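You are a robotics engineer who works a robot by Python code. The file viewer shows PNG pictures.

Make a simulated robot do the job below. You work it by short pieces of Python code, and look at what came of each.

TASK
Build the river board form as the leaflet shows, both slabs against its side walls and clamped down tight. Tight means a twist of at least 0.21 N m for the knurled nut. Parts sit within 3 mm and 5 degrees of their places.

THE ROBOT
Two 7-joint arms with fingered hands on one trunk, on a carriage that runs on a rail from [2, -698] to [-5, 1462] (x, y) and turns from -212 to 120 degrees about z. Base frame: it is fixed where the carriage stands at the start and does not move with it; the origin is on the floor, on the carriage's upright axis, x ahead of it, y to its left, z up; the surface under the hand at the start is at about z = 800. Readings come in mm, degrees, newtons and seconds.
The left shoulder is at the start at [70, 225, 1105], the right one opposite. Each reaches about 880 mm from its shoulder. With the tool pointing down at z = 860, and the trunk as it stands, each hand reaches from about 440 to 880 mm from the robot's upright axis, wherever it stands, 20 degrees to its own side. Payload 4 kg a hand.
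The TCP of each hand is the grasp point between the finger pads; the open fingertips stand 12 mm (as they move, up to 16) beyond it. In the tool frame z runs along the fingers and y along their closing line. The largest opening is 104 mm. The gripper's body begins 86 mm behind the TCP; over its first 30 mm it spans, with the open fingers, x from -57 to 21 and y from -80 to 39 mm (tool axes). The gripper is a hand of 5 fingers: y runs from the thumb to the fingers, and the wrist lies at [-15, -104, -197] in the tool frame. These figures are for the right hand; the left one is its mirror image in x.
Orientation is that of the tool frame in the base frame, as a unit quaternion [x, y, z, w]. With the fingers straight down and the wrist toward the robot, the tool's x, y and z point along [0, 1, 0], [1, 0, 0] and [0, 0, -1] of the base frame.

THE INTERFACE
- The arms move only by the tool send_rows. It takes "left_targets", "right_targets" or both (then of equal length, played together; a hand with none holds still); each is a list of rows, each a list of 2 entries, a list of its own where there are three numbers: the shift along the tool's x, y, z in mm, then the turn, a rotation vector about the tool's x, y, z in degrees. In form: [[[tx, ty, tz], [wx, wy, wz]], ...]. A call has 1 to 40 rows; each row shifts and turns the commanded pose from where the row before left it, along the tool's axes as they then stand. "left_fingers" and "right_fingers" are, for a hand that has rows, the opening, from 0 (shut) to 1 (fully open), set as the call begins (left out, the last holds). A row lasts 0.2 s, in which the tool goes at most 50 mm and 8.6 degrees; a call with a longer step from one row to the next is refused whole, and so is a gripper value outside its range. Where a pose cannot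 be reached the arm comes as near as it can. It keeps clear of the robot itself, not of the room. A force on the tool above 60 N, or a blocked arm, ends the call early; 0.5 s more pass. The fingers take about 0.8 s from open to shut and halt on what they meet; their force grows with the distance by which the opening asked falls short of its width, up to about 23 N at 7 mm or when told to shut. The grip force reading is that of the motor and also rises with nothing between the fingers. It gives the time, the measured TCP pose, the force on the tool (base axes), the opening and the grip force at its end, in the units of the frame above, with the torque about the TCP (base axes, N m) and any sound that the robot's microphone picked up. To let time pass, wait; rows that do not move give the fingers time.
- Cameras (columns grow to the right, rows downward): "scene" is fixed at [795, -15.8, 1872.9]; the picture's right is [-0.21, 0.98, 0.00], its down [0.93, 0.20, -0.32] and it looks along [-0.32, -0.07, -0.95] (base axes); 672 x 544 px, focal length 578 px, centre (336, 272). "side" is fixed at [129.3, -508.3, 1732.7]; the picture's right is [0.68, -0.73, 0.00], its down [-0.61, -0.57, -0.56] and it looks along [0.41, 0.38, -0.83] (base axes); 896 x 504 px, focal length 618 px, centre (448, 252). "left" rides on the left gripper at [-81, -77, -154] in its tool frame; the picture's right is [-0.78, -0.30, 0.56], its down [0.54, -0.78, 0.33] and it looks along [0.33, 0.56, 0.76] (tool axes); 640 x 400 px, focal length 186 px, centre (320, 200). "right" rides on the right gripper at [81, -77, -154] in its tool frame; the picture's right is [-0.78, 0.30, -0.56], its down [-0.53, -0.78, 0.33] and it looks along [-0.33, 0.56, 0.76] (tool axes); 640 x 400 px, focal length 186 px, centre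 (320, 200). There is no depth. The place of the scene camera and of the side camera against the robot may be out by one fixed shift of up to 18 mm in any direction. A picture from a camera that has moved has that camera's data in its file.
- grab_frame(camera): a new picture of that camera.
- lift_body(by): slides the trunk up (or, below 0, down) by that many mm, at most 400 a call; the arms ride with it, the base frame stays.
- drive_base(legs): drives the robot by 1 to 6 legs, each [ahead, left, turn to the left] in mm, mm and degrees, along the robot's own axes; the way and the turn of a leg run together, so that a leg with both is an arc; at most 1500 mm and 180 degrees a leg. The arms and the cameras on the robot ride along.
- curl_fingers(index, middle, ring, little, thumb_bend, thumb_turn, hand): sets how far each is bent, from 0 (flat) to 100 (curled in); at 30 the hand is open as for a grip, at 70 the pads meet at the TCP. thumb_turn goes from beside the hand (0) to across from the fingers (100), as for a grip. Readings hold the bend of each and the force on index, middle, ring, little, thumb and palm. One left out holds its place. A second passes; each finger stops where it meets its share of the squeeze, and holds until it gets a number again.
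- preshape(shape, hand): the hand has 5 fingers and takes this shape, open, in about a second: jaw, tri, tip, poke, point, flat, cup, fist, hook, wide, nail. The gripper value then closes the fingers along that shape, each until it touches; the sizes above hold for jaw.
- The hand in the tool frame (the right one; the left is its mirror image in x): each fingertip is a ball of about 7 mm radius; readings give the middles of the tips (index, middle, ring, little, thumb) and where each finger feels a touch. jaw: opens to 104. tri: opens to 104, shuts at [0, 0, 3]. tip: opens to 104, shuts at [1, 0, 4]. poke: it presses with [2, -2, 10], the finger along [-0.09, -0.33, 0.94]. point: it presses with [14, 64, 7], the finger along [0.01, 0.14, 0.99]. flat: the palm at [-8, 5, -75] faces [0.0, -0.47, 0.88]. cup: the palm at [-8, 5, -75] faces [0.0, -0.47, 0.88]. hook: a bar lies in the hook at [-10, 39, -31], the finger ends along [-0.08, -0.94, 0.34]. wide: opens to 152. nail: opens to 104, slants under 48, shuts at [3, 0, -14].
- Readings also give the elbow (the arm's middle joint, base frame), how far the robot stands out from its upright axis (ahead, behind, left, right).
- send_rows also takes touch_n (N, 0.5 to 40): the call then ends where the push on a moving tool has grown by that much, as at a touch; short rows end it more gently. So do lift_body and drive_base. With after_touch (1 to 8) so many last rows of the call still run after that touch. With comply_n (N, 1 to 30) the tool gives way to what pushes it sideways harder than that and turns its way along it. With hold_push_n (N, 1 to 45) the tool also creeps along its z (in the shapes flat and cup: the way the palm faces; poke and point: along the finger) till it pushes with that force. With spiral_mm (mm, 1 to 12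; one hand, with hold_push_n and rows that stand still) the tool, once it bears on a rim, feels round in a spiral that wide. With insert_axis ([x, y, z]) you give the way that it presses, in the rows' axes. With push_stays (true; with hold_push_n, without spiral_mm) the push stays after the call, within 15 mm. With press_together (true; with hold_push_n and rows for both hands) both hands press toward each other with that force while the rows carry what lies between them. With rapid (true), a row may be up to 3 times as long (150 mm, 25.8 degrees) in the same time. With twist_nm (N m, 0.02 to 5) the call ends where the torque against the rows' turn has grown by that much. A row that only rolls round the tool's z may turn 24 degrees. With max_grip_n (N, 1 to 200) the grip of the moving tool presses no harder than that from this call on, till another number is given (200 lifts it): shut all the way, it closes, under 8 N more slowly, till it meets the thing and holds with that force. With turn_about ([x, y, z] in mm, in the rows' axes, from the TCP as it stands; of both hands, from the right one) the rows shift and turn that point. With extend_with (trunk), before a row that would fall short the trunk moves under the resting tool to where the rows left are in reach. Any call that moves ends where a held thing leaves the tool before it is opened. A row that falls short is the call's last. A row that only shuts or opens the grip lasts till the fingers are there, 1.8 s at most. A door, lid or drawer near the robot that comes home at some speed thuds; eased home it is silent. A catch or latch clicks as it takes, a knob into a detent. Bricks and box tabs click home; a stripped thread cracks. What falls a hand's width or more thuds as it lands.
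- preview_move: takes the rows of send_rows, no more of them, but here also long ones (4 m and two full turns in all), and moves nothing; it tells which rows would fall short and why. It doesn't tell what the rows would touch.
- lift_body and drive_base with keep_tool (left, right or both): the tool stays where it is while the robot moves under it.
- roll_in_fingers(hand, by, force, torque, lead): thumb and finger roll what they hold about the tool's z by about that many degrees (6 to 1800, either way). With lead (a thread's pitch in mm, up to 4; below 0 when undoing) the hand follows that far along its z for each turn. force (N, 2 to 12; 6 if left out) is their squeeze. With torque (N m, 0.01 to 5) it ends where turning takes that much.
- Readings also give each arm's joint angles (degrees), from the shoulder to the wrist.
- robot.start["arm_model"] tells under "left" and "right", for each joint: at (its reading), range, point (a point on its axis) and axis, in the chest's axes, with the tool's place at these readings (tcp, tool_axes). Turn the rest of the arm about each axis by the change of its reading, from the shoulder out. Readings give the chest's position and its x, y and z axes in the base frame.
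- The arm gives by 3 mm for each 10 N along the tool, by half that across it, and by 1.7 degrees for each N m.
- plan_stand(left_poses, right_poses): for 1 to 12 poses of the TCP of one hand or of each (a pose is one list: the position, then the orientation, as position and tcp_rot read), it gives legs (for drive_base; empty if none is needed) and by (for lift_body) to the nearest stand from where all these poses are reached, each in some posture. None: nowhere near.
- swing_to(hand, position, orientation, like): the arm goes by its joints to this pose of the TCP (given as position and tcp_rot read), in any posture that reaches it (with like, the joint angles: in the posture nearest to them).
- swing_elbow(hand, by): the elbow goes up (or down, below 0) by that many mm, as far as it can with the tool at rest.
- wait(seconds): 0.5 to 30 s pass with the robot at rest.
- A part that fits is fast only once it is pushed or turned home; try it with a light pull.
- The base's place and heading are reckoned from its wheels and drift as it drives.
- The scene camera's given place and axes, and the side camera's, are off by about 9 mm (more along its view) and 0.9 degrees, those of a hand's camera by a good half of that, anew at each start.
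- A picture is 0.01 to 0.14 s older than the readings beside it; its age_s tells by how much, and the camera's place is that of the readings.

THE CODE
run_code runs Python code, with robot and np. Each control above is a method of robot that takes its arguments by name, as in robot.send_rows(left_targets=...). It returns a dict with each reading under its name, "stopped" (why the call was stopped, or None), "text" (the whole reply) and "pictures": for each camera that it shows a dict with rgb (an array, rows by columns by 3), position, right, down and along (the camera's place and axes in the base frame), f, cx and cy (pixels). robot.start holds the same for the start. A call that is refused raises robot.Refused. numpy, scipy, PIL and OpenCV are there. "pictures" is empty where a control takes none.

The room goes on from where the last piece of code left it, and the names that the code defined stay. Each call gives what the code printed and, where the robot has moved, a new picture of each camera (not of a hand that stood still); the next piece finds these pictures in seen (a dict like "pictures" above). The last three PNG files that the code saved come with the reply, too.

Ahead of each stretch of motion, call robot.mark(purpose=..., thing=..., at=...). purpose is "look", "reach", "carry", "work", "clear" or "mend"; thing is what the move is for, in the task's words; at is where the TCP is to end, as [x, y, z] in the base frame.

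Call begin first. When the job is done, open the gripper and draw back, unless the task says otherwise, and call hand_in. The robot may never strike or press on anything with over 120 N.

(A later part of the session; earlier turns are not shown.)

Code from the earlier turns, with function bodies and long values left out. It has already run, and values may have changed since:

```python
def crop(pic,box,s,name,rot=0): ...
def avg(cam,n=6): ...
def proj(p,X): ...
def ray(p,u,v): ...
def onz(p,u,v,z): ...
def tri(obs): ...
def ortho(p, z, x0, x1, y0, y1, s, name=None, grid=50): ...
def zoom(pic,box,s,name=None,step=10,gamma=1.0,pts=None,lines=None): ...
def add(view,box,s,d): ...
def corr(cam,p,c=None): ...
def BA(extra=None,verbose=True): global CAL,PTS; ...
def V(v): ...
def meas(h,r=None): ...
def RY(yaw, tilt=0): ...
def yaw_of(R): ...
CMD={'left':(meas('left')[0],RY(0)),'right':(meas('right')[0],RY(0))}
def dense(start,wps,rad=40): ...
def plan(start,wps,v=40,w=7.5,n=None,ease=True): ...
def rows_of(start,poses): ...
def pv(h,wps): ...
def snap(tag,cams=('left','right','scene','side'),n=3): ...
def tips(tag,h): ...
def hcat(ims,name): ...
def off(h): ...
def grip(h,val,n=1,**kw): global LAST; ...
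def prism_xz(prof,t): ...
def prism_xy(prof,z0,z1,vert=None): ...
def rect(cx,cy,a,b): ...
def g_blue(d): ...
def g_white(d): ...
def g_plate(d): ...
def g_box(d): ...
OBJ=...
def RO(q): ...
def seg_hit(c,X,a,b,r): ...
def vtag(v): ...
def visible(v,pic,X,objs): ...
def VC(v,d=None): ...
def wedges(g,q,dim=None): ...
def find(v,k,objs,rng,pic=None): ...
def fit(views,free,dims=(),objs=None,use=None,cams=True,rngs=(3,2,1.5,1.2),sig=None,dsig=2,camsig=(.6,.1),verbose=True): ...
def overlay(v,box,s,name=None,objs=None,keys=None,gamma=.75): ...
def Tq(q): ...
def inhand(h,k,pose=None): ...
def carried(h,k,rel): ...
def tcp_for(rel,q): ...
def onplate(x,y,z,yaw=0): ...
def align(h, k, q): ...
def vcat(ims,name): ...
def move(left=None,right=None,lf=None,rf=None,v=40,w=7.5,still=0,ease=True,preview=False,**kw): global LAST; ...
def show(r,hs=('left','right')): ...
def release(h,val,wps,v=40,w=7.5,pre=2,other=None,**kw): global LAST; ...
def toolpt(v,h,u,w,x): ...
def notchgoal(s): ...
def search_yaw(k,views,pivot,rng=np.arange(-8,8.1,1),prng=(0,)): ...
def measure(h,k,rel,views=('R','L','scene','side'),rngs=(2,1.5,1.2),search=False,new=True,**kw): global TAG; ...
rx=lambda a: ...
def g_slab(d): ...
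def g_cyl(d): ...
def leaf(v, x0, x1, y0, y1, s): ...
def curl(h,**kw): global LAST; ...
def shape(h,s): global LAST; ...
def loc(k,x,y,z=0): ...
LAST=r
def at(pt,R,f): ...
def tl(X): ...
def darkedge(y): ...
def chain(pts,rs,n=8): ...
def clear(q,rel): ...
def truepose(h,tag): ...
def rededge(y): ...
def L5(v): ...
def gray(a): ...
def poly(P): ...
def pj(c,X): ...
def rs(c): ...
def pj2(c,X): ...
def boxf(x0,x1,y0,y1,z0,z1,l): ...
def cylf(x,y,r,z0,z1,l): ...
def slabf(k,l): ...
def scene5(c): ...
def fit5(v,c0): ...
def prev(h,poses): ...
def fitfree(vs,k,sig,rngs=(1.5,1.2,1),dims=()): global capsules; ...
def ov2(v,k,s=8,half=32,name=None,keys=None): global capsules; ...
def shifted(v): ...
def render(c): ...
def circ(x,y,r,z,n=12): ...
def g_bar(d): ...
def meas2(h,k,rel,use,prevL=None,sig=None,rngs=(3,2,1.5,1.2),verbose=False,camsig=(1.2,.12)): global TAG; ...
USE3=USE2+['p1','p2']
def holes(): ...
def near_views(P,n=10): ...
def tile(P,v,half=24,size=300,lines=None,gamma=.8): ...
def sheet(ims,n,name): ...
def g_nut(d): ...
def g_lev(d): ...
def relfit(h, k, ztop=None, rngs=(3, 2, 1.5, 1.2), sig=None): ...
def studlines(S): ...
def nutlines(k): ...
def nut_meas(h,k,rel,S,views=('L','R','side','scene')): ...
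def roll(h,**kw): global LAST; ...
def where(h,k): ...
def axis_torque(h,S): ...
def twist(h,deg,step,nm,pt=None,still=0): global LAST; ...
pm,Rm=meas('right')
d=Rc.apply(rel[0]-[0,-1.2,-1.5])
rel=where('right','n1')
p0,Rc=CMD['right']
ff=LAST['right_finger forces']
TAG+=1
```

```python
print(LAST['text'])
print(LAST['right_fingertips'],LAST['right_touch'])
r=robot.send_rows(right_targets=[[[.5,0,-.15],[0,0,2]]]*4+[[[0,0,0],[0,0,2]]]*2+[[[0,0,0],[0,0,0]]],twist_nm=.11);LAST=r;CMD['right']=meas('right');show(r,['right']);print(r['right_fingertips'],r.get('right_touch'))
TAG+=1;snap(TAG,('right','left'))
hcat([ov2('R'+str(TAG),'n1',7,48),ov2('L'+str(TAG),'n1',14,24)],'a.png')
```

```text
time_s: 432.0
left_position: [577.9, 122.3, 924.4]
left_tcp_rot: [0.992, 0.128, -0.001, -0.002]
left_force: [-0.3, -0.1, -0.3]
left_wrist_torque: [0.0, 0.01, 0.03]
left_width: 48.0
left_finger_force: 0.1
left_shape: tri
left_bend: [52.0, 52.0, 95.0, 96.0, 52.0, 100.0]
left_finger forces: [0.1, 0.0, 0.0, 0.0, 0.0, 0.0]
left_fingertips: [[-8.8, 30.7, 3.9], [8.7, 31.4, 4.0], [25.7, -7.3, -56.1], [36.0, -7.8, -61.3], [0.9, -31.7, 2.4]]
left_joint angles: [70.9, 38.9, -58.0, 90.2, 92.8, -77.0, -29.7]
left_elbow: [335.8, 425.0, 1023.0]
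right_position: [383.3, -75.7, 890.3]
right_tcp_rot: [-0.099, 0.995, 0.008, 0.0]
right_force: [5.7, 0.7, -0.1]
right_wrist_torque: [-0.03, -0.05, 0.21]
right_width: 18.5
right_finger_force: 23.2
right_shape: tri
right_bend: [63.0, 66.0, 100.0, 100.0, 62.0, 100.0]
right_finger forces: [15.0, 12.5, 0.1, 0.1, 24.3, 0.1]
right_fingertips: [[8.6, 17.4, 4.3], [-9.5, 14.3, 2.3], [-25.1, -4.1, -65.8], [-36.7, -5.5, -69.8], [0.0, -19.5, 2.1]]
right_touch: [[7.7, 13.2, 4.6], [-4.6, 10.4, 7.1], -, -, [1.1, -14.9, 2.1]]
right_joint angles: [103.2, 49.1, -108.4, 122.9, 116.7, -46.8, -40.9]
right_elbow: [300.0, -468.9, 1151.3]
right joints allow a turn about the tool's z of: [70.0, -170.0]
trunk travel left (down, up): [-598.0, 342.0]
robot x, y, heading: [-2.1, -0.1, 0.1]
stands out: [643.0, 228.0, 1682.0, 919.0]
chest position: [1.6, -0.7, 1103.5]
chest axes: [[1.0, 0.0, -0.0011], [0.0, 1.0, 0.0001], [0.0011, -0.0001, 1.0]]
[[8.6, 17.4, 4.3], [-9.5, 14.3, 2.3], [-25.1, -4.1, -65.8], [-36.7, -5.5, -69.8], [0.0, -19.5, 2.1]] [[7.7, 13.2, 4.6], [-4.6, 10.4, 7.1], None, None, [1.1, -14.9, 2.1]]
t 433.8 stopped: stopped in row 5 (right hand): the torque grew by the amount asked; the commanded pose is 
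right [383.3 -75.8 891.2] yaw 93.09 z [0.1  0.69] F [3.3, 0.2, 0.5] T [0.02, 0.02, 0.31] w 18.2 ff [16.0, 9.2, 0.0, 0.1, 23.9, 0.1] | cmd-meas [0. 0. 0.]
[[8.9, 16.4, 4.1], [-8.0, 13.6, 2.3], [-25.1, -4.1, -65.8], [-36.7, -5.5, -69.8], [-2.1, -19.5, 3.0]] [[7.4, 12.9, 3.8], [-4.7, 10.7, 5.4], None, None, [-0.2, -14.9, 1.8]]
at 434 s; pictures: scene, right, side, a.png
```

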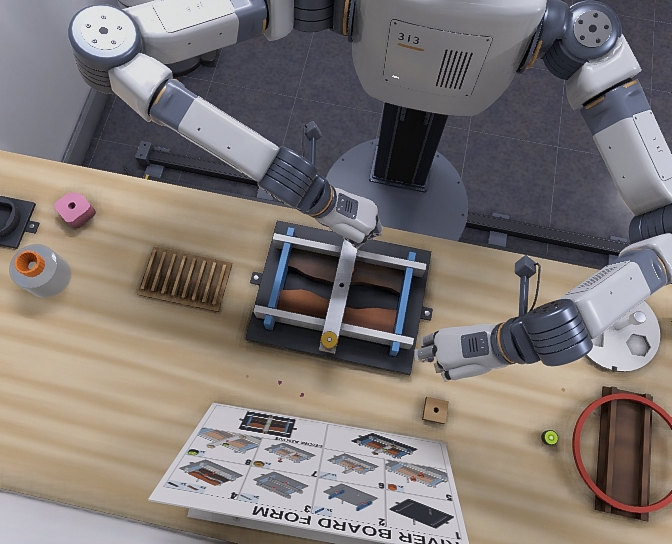

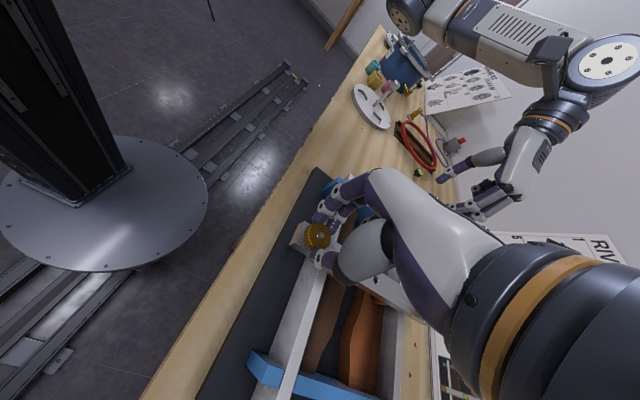

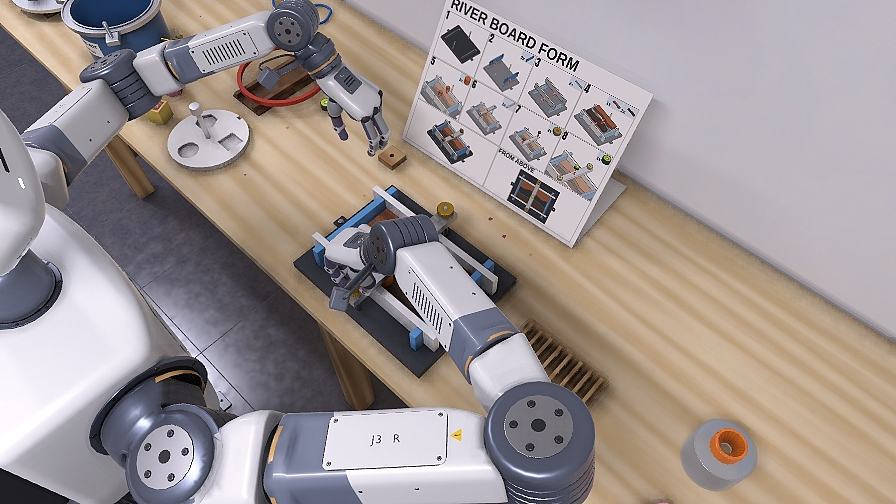

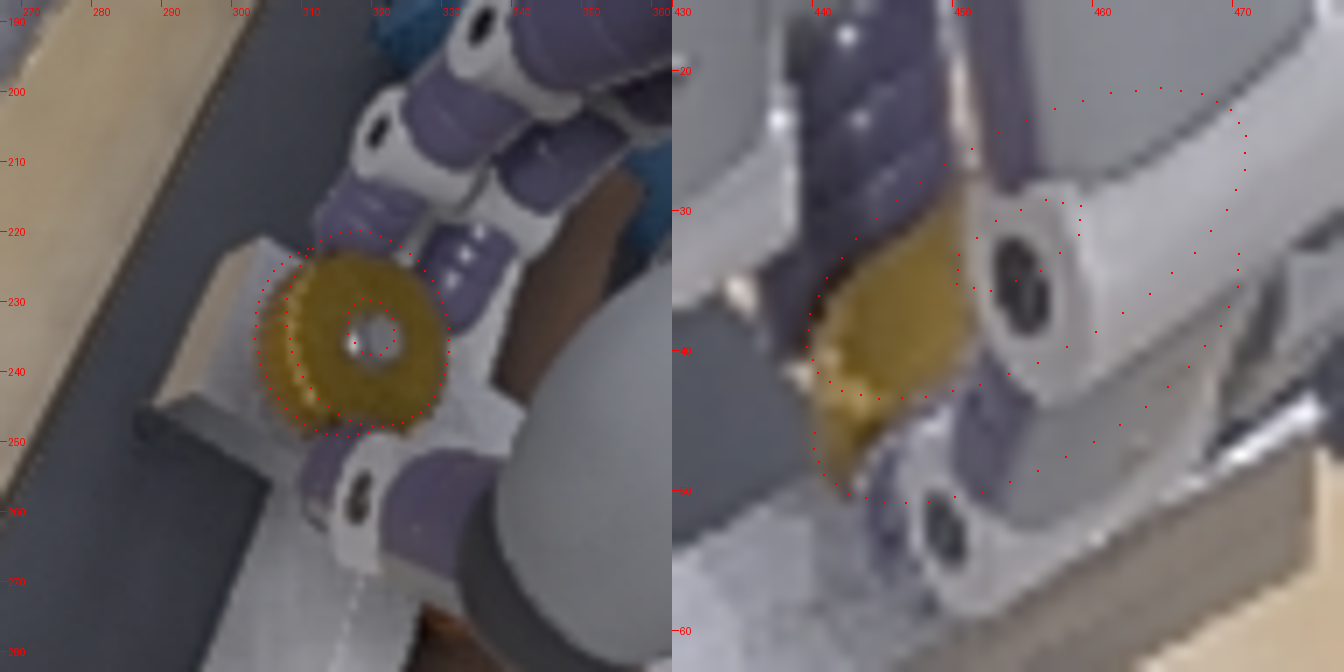

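```python
pm,Rm=meas('right');CMD['right']=(pm.copy(),Rm)
Rs=RY(110);t=np.array([592.5,-76.5,912.])
w_=[(pm+[0,0,34],Rm,15),(t+[-12,0,14],Rs,12),(t,Rs)]
prev('right',[(pm+[0,0,34],Rm),(t,Rs),(t-[0,0,22],Rs)]+[(t-[0,0,22],RY(y)) for y in(80,50,20,0,-20)])
r=move(right=w_+[(t-[0,0,22],Rs)],preview=True,v=30)
if r['text'].startswith('every row'):
    robot.mark(purpose='reach',thing='knurled nut',at=[592,-76.5,890])
    release('right',.46,w_,v=28,pre=2)
    OBJ['n2'][1][:]=[591.55,-75.9,890.95,0,0,0]
    rel=where('right','n2')
    overlay('L'+str(TAG),(280,10,560,240),4.5,'a.png',keys=['bar','w1','w2','p1','p2','n1','n2'])
```

```text
every row is in reach
right fingertips at the last pose, as now bent (base frame): [[608.0, -75.0, 886.0], [600.0, -90.0, 887.0], [577.0, -100.0, 956.0], [571.0, -110.0, 960.0], [571.0, -73.0, 888.0]]
11 every row is in reach
right fingertips at the last pose, as now bent (base frame): [[576.0, -66.0, 886.0], [593.0, -62.0, 887.0], [615.0, -73.0, 957.0], [627.0, -71.0, 961.0], [598.0, -95.0, 888.0]]
t 437.7 stopped: 
right [589.5 -77.4 912.8] yaw 109.81 z [-0.06  0.34] F [0.1, -0.5, 1.7] T [0.0, 0.02, -0.02] w 49.3 ff [0.1, 0.1, 0.1, 0.0, 0.0, 0.0] | cmd-meas [ 3.   0.9 -0.8]
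bar [485.45 -75.77 874.21   0.18  -0.21  -0.27]
true tcp [589.46 -76.26 912.61] nut in tool [-2.09 -0.53 21.66] [8.0, 31.0, 4.4] [0.2, -31.5, 2.4]
at 438 s; pictures: scene, right, side, a.png
```

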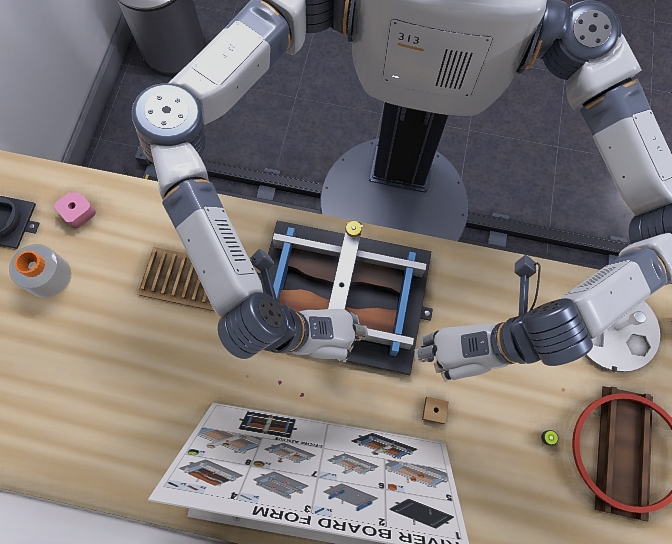

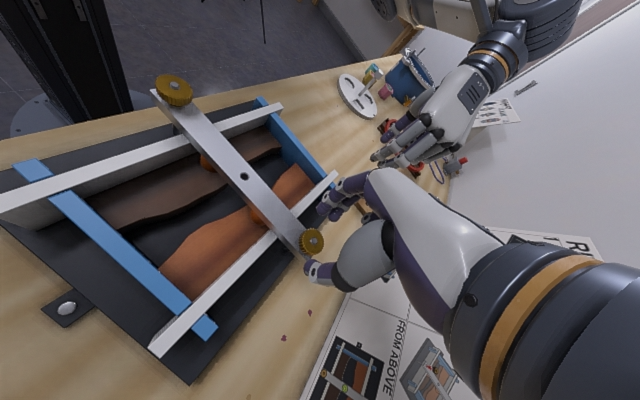

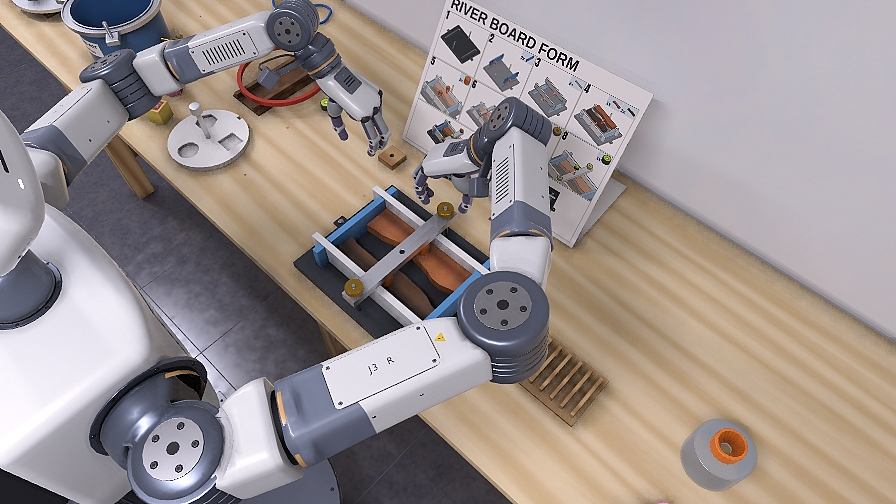

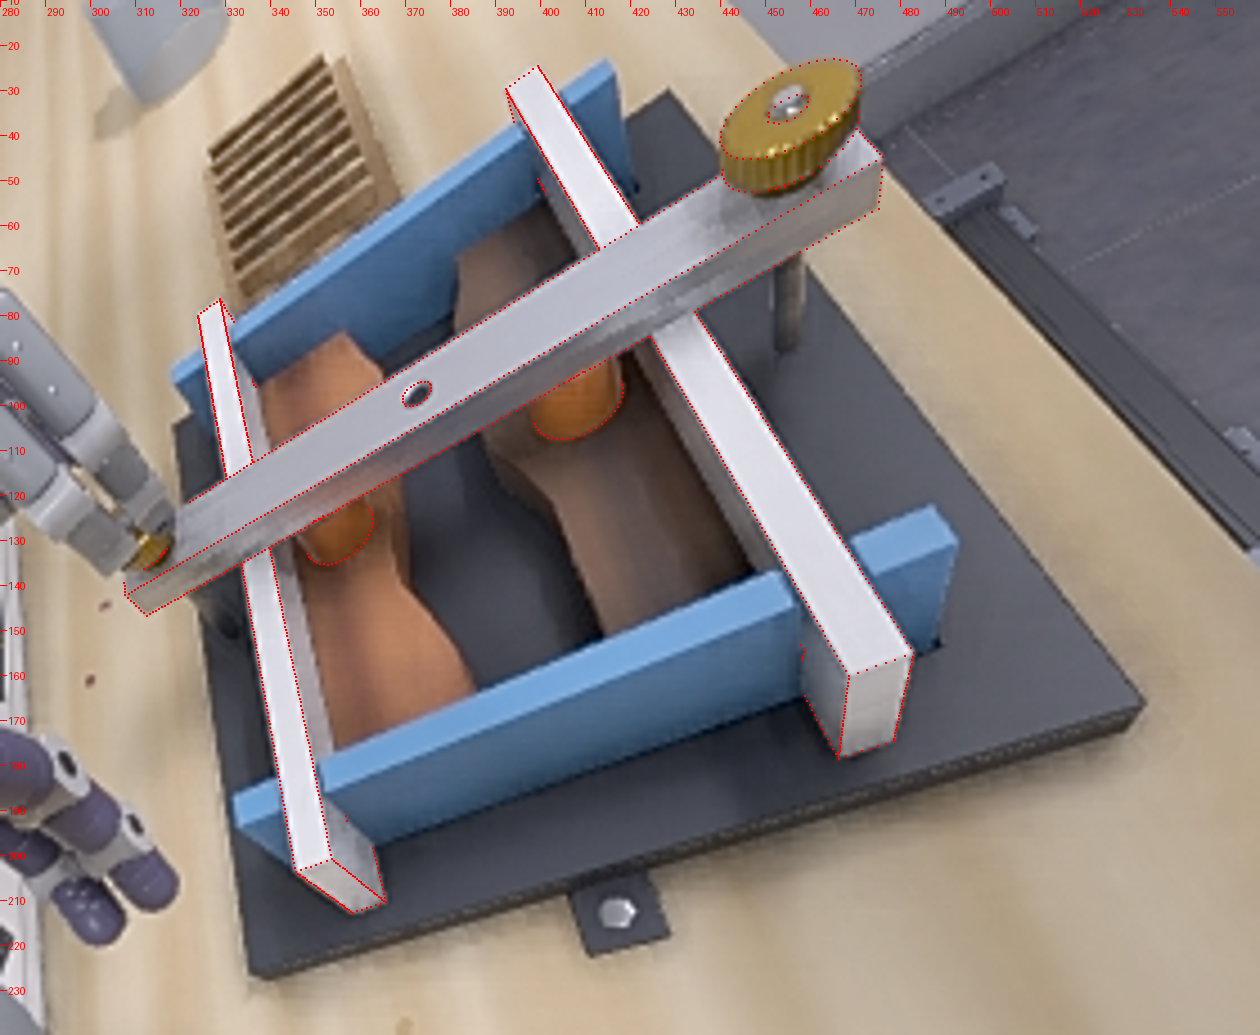

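```python
p0,Rc=CMD['right']
d=Rc.apply(rel[0]-[-.5,-1.5,-1.3])
move(right=[(p0+d*[1,1,.4],Rc,3),(p0+d,Rc)],v=7)
rel=where('right','n2')
dd=rel[0]-[0,-1.6,-1.3];print(dd)
if np.abs(dd).max()<4:
    robot.mark(purpose='work',thing='knurled nut',at=[592,-76.5,890])
    p0,Rc=CMD['right']
    move(right=[(p0+Rc.apply(dd*.7),Rc)],rf=0,v=2,ease=False,still=7,max_grip_n=200)
    print(LAST['right_fingertips'],LAST['right_touch'],LAST.get('right_mean force'))
    TAG+=1;snap(TAG,('right',))
ov2('R'+str(TAG),'n2',7,48,'a.png')
```

```text
t 439.3 stopped: 
right [591.2 -77.  888.2] yaw 109.70 z [0.07 0.25] F [0.1, 0.7, 0.0] T [0.0, 0.01, 0.01] w 49.3 ff [0.1, 0.0, 0.0, 0.1, 0.0, 0.0] | cmd-meas [2.46 1.96 0.84]
bar [485.49 -75.76 874.19   0.24  -0.19  -0.26]
true tcp [591.26 -76.48 887.29] nut in tool [-0.47  0.46 -3.65] [8.0, 31.0, 4.4] [0.2, -31.5, 2.4]
[-0.47  2.06 -2.35]
t 441.6 stopped: 
right [590.5 -74.3 891.6] yaw 109.70 z [-0.06  0.34] F [-0.3, 0.7, 0.8] T [-0.01, 0.03, 0.01] w 20.9 ff [8.6, 6.6, 0.0, 0.1, 14.4, 0.1] | cmd-meas [ 2.97  0.73 -0.91]
[[7.8, 15.4, 4.0], [-7.5, 15.8, 2.2], [-26.0, -6.8, -61.8], [-35.4, -7.7, -66.9], [-0.3, -21.8, 2.5]] [[7.4, 11.5, 4.0], [-6.7, 10.7, 3.0], None, None, [-0.6, -16.1, 3.1]] [-0.05, 0.25, 0.05]
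at 442 s; pictures: scene, right, side, a.png
```

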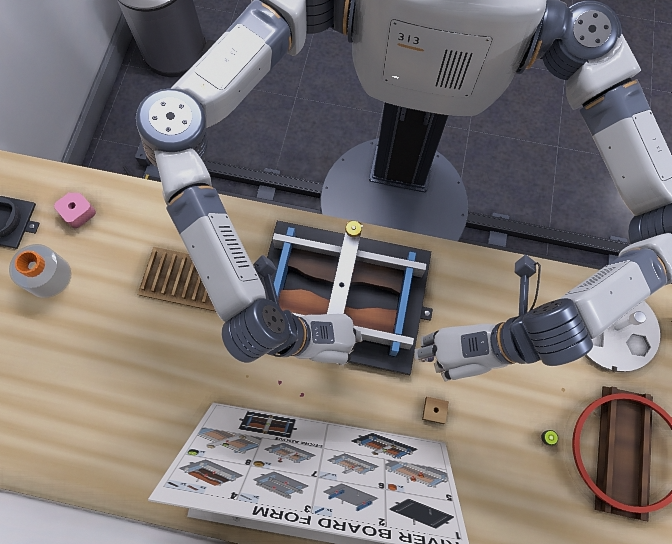

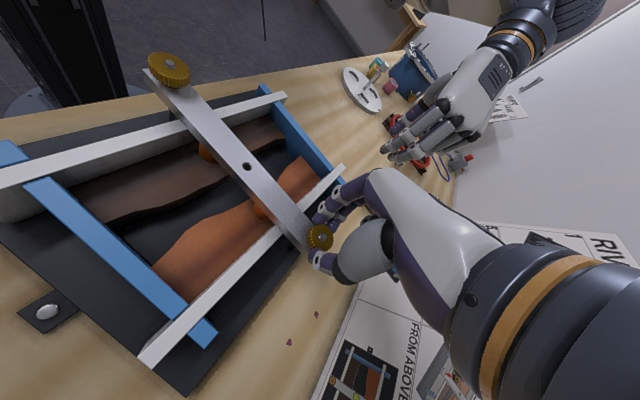

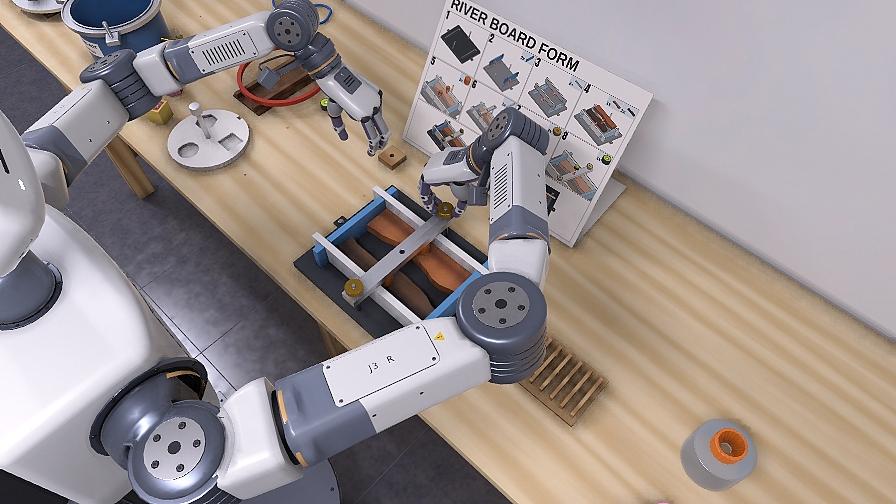

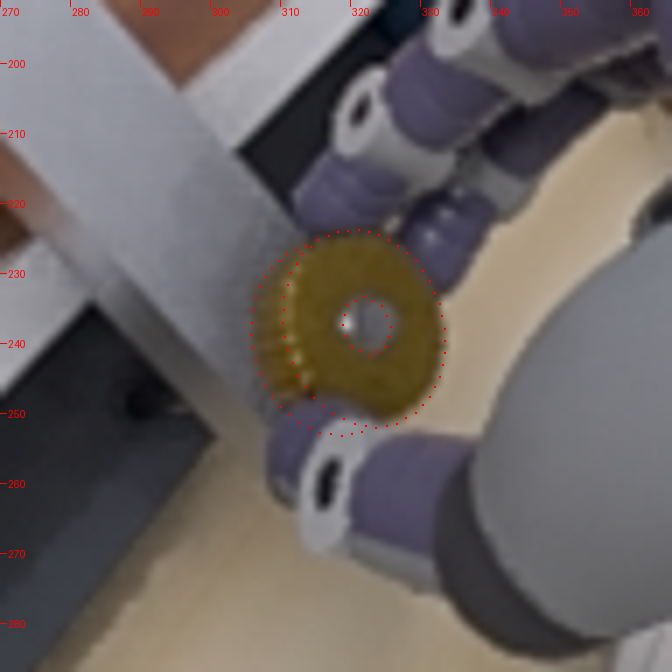

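```python
r=twist('right',45,3,.3,pt=[0,-2.3,0],still=1)
TAG+=1;snap(TAG,('right',))
ov2('R'+str(TAG),'n2',7,48,'a.png')
```

```text
t 444.9 stopped: 
right [592.9 -74.9 890.7] yaw 64.93 z [0.19 0.31] F [0.1, -0.5, 0.0] T [0.0, 0.0, 0.09] w 19.5 ff [13.5, 8.6, 0.0, 0.1, 21.6, 0.1] | cmd-meas [ 0.57  1.33 -0.01]
None
turned [ 0.02 -0.25 44.77] [8.2, 15.0, 4.2] [-0.2, -20.1, 1.8] [[6.8, 12.3, 3.6], [-6.7, 11.5, 2.8], None, None, [1.3, -15.9, 1.2]]
at 445 s; pictures: scene, right, side, a.png
```

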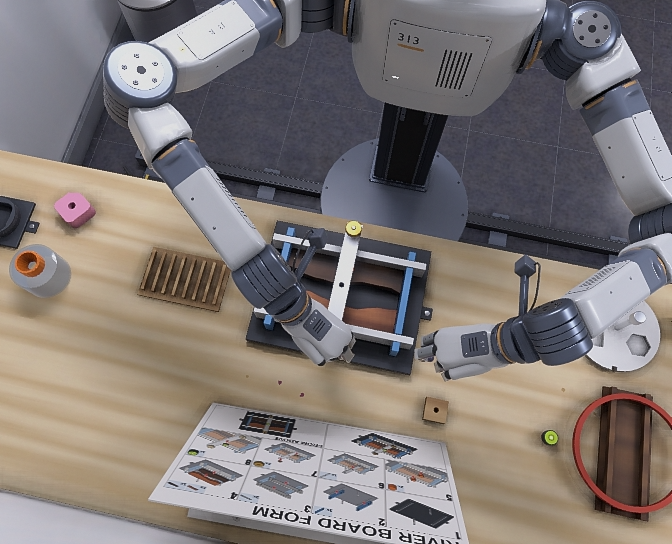

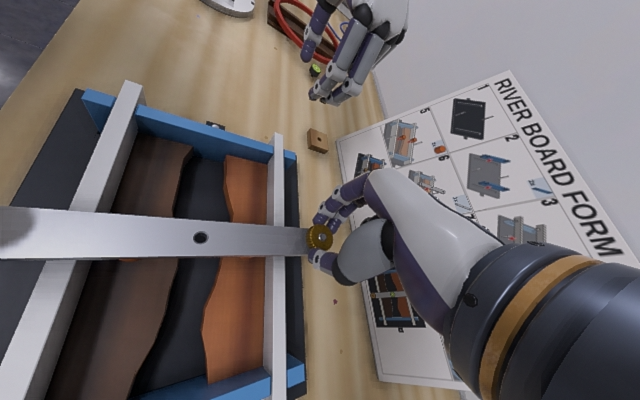

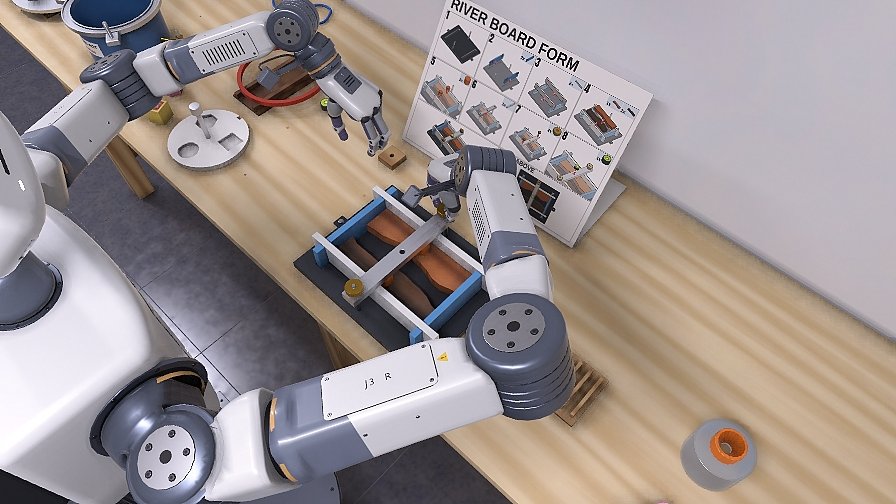

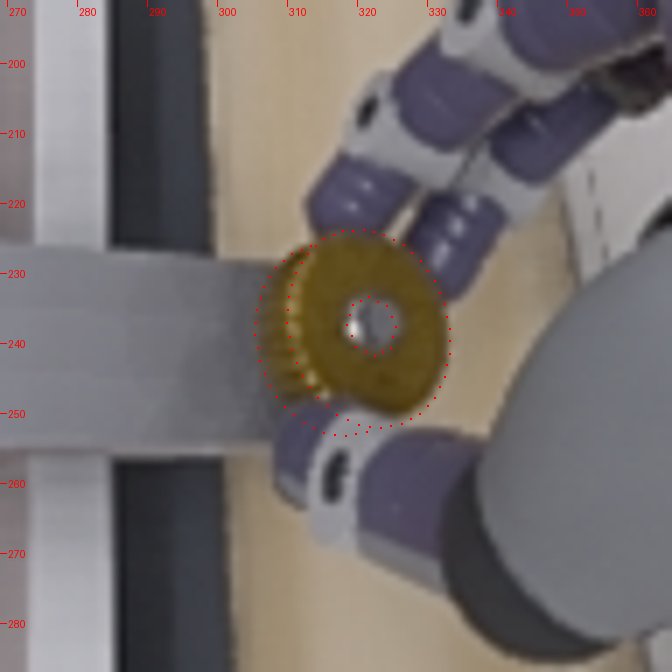

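```python
r=twist('right',45,2.5,.22,pt=[0,-2.3,0],still=1)
TAG+=1;snap(TAG,('right',))
ov2('R'+str(TAG),'n2',7,48,'a.png')
```

```text
t 448.8 stopped: 
right [593.2 -75.7 891. ] yaw 19.95 z [0.36 0.31] F [-3.4, -1.7, 0.6] T [0.0, 0.02, 0.14] w 19.3 ff [12.7, 8.6, 0.1, 0.1, 23.4, 0.0] | cmd-meas [ 0.27  2.13 -0.31]
None
turned [-0.13 -0.12 44.98] [8.2, 15.0, 4.2] [-2.5, -21.1, 2.2] [[7.4, 10.7, 4.4], [-6.4, 10.7, 2.6], None, None, [-1.8, -15.2, 2.2]]
at 449 s; pictures: scene, right, side, a.png
```

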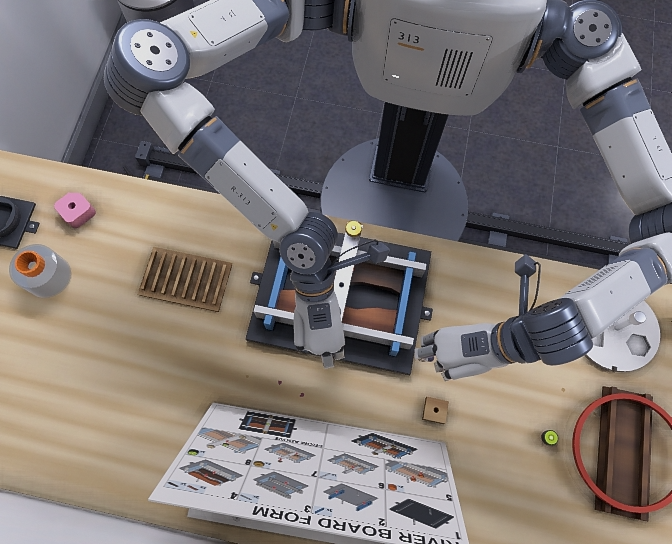

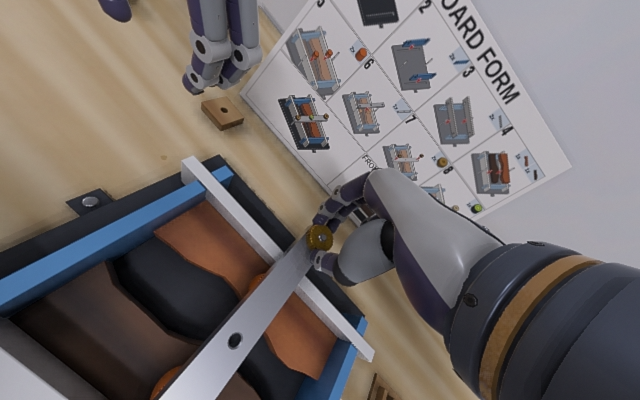

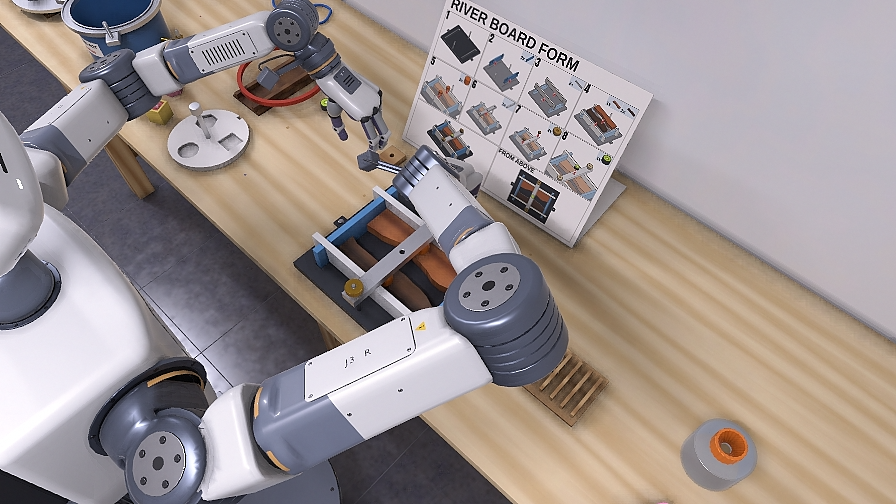

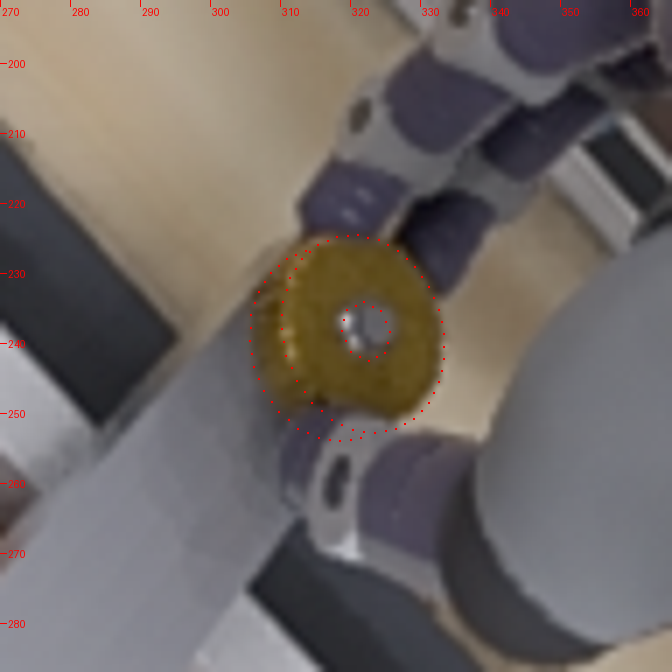

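```python
r=robot.preview_move(right_targets=[[[0,0,0],[0,0,4]]]*10);print(r['text'][:200])
if r['text'].startswith('every row'):
    r=twist('right',40,2,.17,pt=[0,-2.3,0],still=1)
TAG+=1;snap(TAG,('right',))
ov2('R'+str(TAG),'n2',7,48,'a.png')
```

```text
every row is in reach
right fingertips at the last pose, as now bent (base frame): [[611.0, -74.0, 887.0], [605.0, -89.0, 888.0], [581.0, -98.0, 957.0], [575.0, -109.0, 961.0], [573.0, -71.0, 889.0]]
t 453.5 stopped: 
right [591.9 -73.5 891. ] yaw -19.63 z [0.24 0.45] F [-2.1, 6.0, -1.2] T [0.0, -0.04, 0.2] w 18.6 ff [14.7, 8.6, 0.0, 0.0, 22.3, 0.0] | cmd-meas [ 1.57 -0.07 -0.31]
None
turned [ 0.12  0.15 39.58] [8.0, 13.3, 3.2] [-1.8, -19.2, 1.6] [[5.7, 9.8, 2.6], [-6.8, 13.2, 4.1], None, None, [-2.0, -15.1, 2.3]]
at 454 s; pictures: scene, right, side, a.png
```

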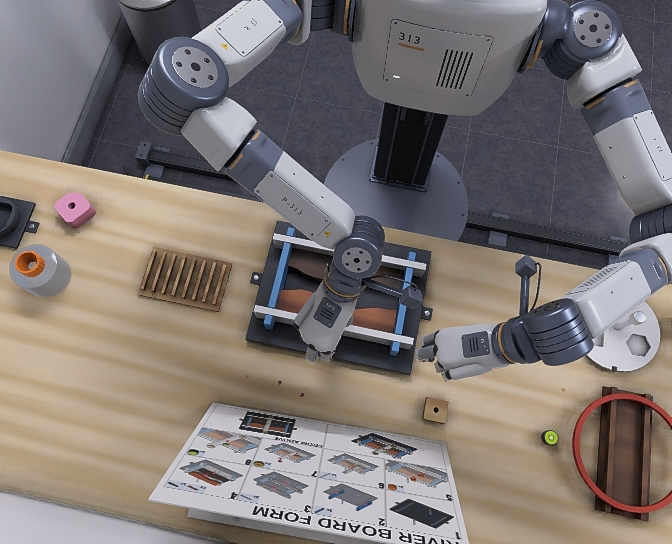

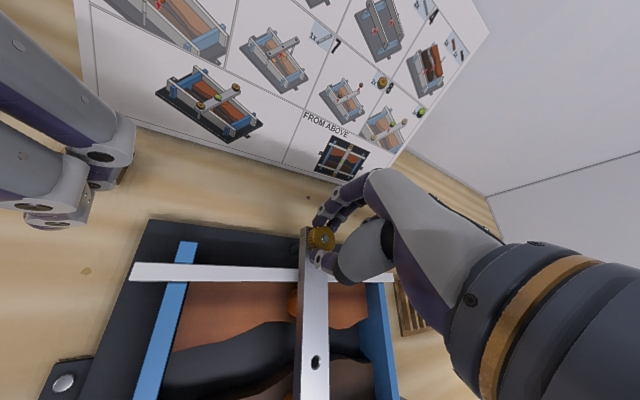

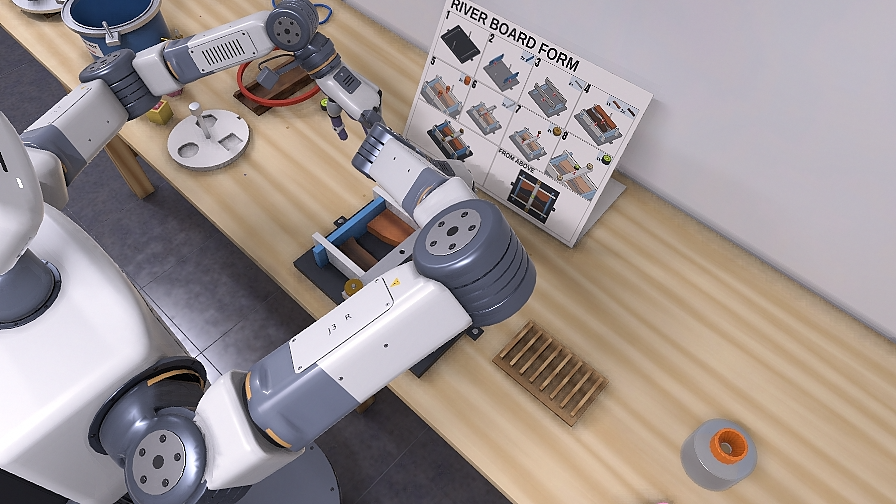

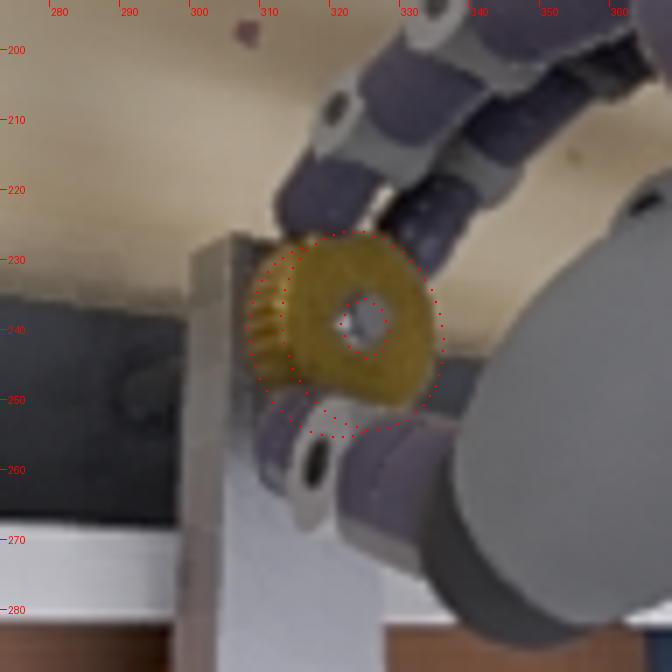

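```python
pm,Rm=meas('right')
print(robot.preview_move(right_targets=[[[0,0,0],[0,0,0]]])['text'])
# the commanded pose: turned about the nut from the pose at the grip
Rc=CMD['right'][1];pc=np.array([593.47,-73.57,890.69])+RY(109.7).apply([0,-2.3,0])-Rc.apply([0,-2.3,0]);CMD['right']=(pc,Rc);print(pc)
c=pc+Rc.apply([0,-2.3,0])
release('right',.44,[(c-RY(y).apply([0,-2.0,0])+[0,0,-.8*(y+20)/100],RY(y)) for y in(5,30,55,80)],v=10,w=7.5,pre=2)
OBJ['n2'][1][2]=890.3
rel=where('right','n2')
dd=rel[0]-[0,-2.0,-1.2];print(dd)
fitfree([c_+str(TAG) for c_ in('L','R','side')],'n2',[.5,.5,3,.1,.1,.1],rngs=(1.5,1.2))
ov2('R'+str(TAG),'n2',7,48,'a.png')
```

```text
every row is in reach
right fingertips at the last pose, as now bent (base frame): [[609.0, -75.0, 888.0], [606.0, -92.0, 887.0], [581.0, -100.0, 957.0], [575.0, -110.0, 961.0], [574.0, -73.0, 889.0]]
[596.41 -76.52 890.69]
t 459.2 stopped: 
right [592.9 -74.  888.7] yaw 79.45 z [0.25 0.21] F [-0.3, 0.2, -0.3] T [0.01, 0.01, 0.01] w 47.2 ff [0.0, 0.0, 0.0, 0.1, 0.1, 0.1] | cmd-meas [1.69 0.23 1.19]
bar [485.41 -76.04 874.07   0.1   -0.09  -0.46]
true tcp [593.33 -73.64 888.02] nut in tool [ 1.33 -2.54 -2.3 ] [8.2, 29.8, 4.0] [-0.2, -30.8, 3.6]
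[ 1.33 -0.54 -1.1 ]
n2 [591.5  -75.71 890.78  -0.     0.    -0.  ] +- [0.22 0.18 0.29 0.1  0.1  0.1 ]
{'L101/n2': (38, 0.24), 'R101/n2': (44, 0.18), 'side101/n2': (42, 0.31)}
at 459 s; pictures: scene, right, side, a.png
```

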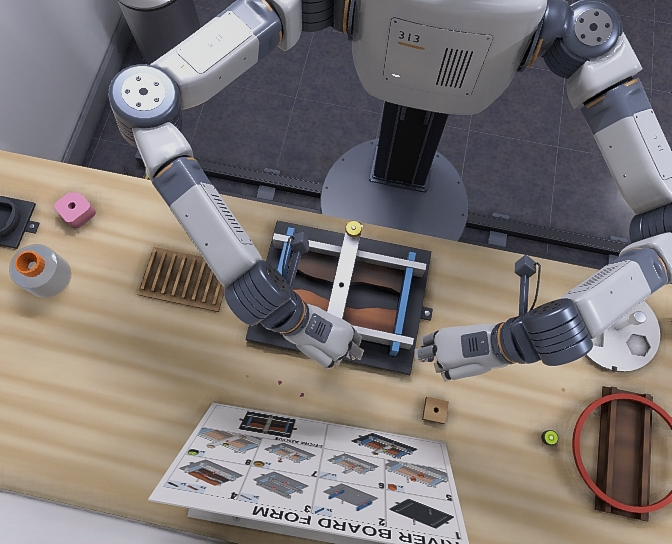

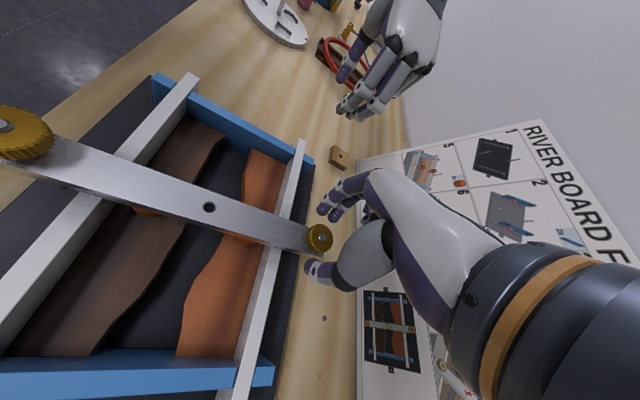

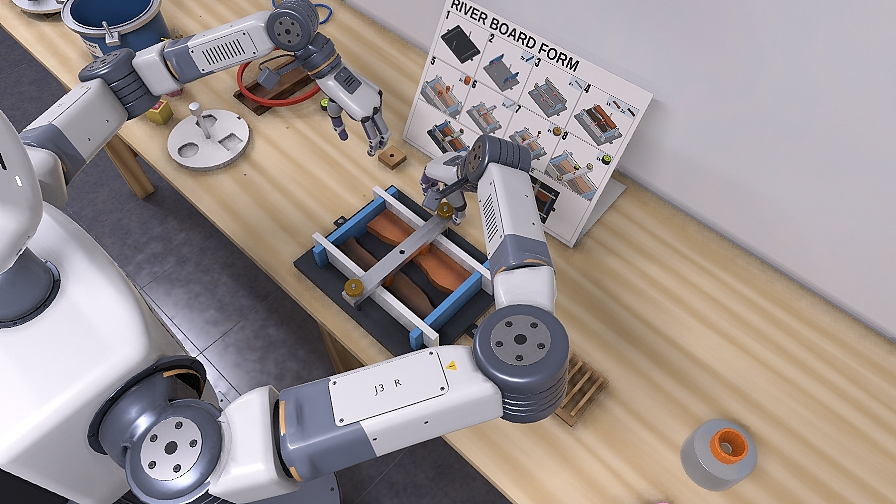

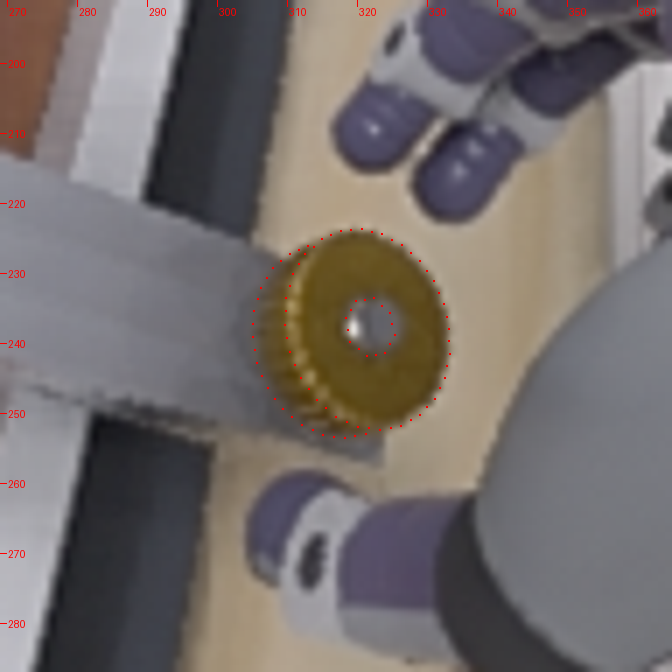

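```python
p0,Rc=CMD['right']
move(right=[(p0+Rc.apply([.9,-.4,-.9]),Rc)],rf=0,v=2,ease=False,still=7,max_grip_n=200)
print(LAST['right_fingertips'],LAST['right_touch'],LAST.get('right_mean force'))
ff=LAST['right_finger forces']
if min(ff[0],ff[1])>3 and ff[4]>10:
    r=twist('right',40,2.5,.3,pt=[0,-2.2,0],still=1)
TAG+=1;snap(TAG,('right',))
ov2('R'+str(TAG),'n2',7,48,'a.png')
```

```text
t 461.3 stopped: 
right [592.4 -74.5 889. ] yaw 79.33 z [0.14 0.22] F [1.7, -0.5, 0.5] T [0.04, -0.01, -0.01] w 18.4 ff [9.8, 12.5, 0.0, 0.1, 20.3, 0.0] | cmd-meas [1.24 0.5  1.79]
[[8.5, 15.7, 4.2], [-8.0, 14.9, 3.3], [-23.8, -6.9, -63.5], [-36.6, -8.0, -67.6], [-0.7, -19.8, 3.0]] [[7.0, 10.9, 4.3], [-6.8, 12.1, 4.1], None, None, [0.2, -16.2, 2.8]] [0.41, -0.09, 0.07]
t 467.6 stopped: 
right [590.5 -74.5 890.7] yaw 40.10 z [-0.21  0.1 ] F [-4.5, 0.8, -0.1] T [0.03, -0.04, 0.26] w 17.3 ff [16.2, 12.5, 0.1, 0.1, 23.8, 0.0] | cmd-meas [3.14 0.5  0.09]
None
turned [ 0.28  0.24 39.23] [7.3, 14.5, 3.1] [-2.3, -20.6, 2.4] [[6.3, 10.4, 2.6], [-8.0, 11.8, 4.2], None, None, [-1.3, -14.7, 3.4]]
at 468 s; pictures: scene, right, side, a.png
```

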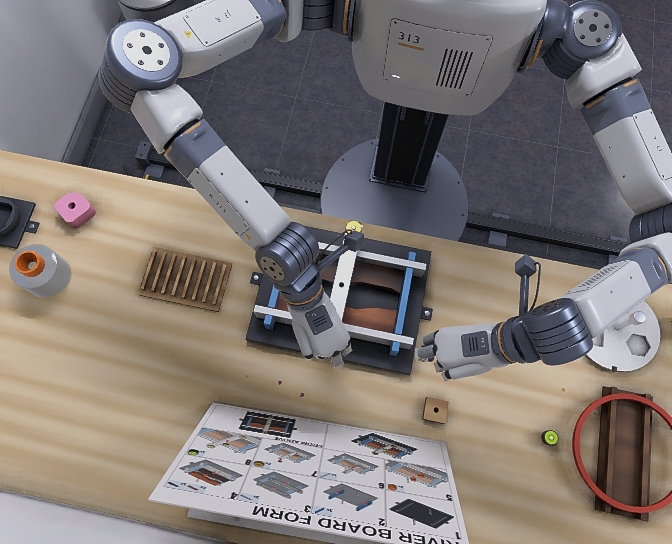

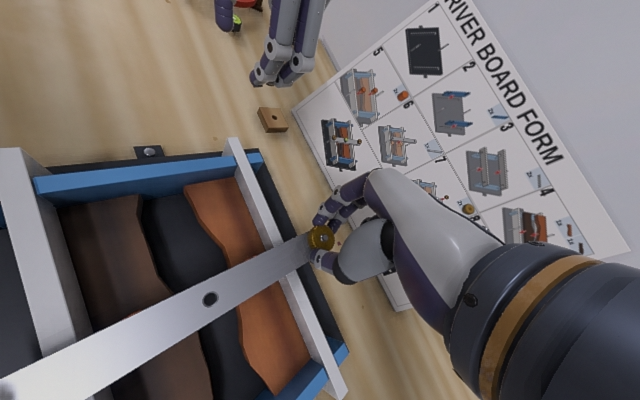

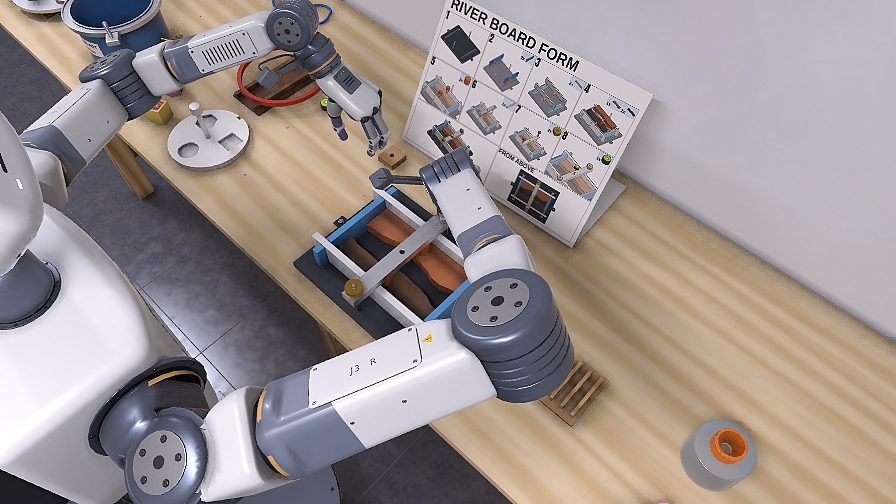

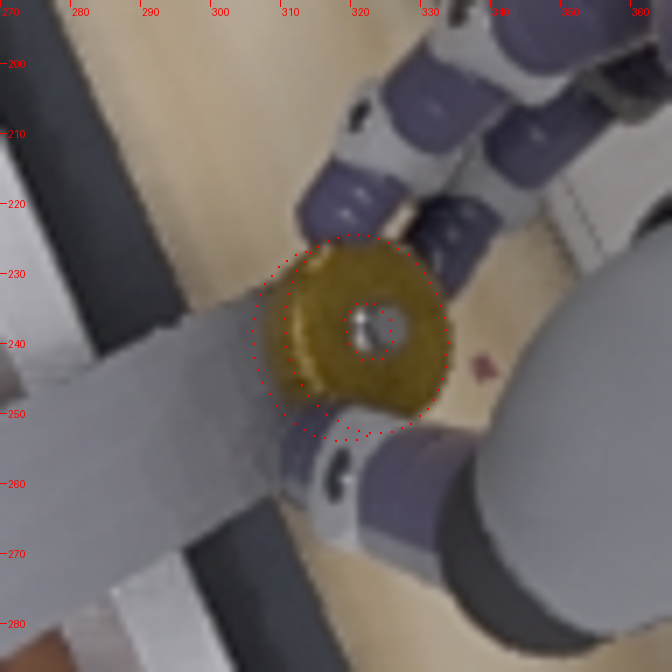

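```python
r=twist('right',40,2.5,.07,pt=[0,-2.2,0],still=1)
vs=meas2('right','bar',None,USE3)
fitfree([c_+str(TAG) for c_ in('L','R','side')],'n2',[.5,.5,3,.1,.1,.1],rngs=(1.5,1.2))
ov2('R'+str(TAG),'n2',7,48,'a.png')
```

```text
t 469.3 stopped: stopped in row 5 (right hand): the torque grew by the amount asked; the commanded pose is 
right [590.5 -74.1 890.8] yaw 30.00 z [0.21 0.14] F [-0.6, 0.7, 0.1] T [-0.02, -0.07, 0.33] w 17.0 ff [16.9, 13.5, 0.1, 0.1, 24.0, 0.1] | cmd-meas [ 3.14  0.1  -0.01]
stopped in row 5 (right hand): the torque grew by the amount asked; the commanded pose is now the measured one
turned [-0.37 -0.21 10.1 ] [7.3, 14.5, 3.1] [-2.3, -20.6, 2.4] [[5.6, 11.4, 2.9], [-7.6, 12.4, 4.0], None, None, [-1.6, -14.8, 3.3]]
bar [485.27 -76.04 874.12  -0.78  -0.09  -0.45]
n2 [591.49 -75.49 891.07  -0.     0.     0.  ] +- [0.32 0.28 0.41 0.1  0.1  0.1 ]
{'L103/n2': (36, 0.2), 'R103/n2': (32, 0.14)}
at 469 s; pictures: scene, right, side, a.png
```

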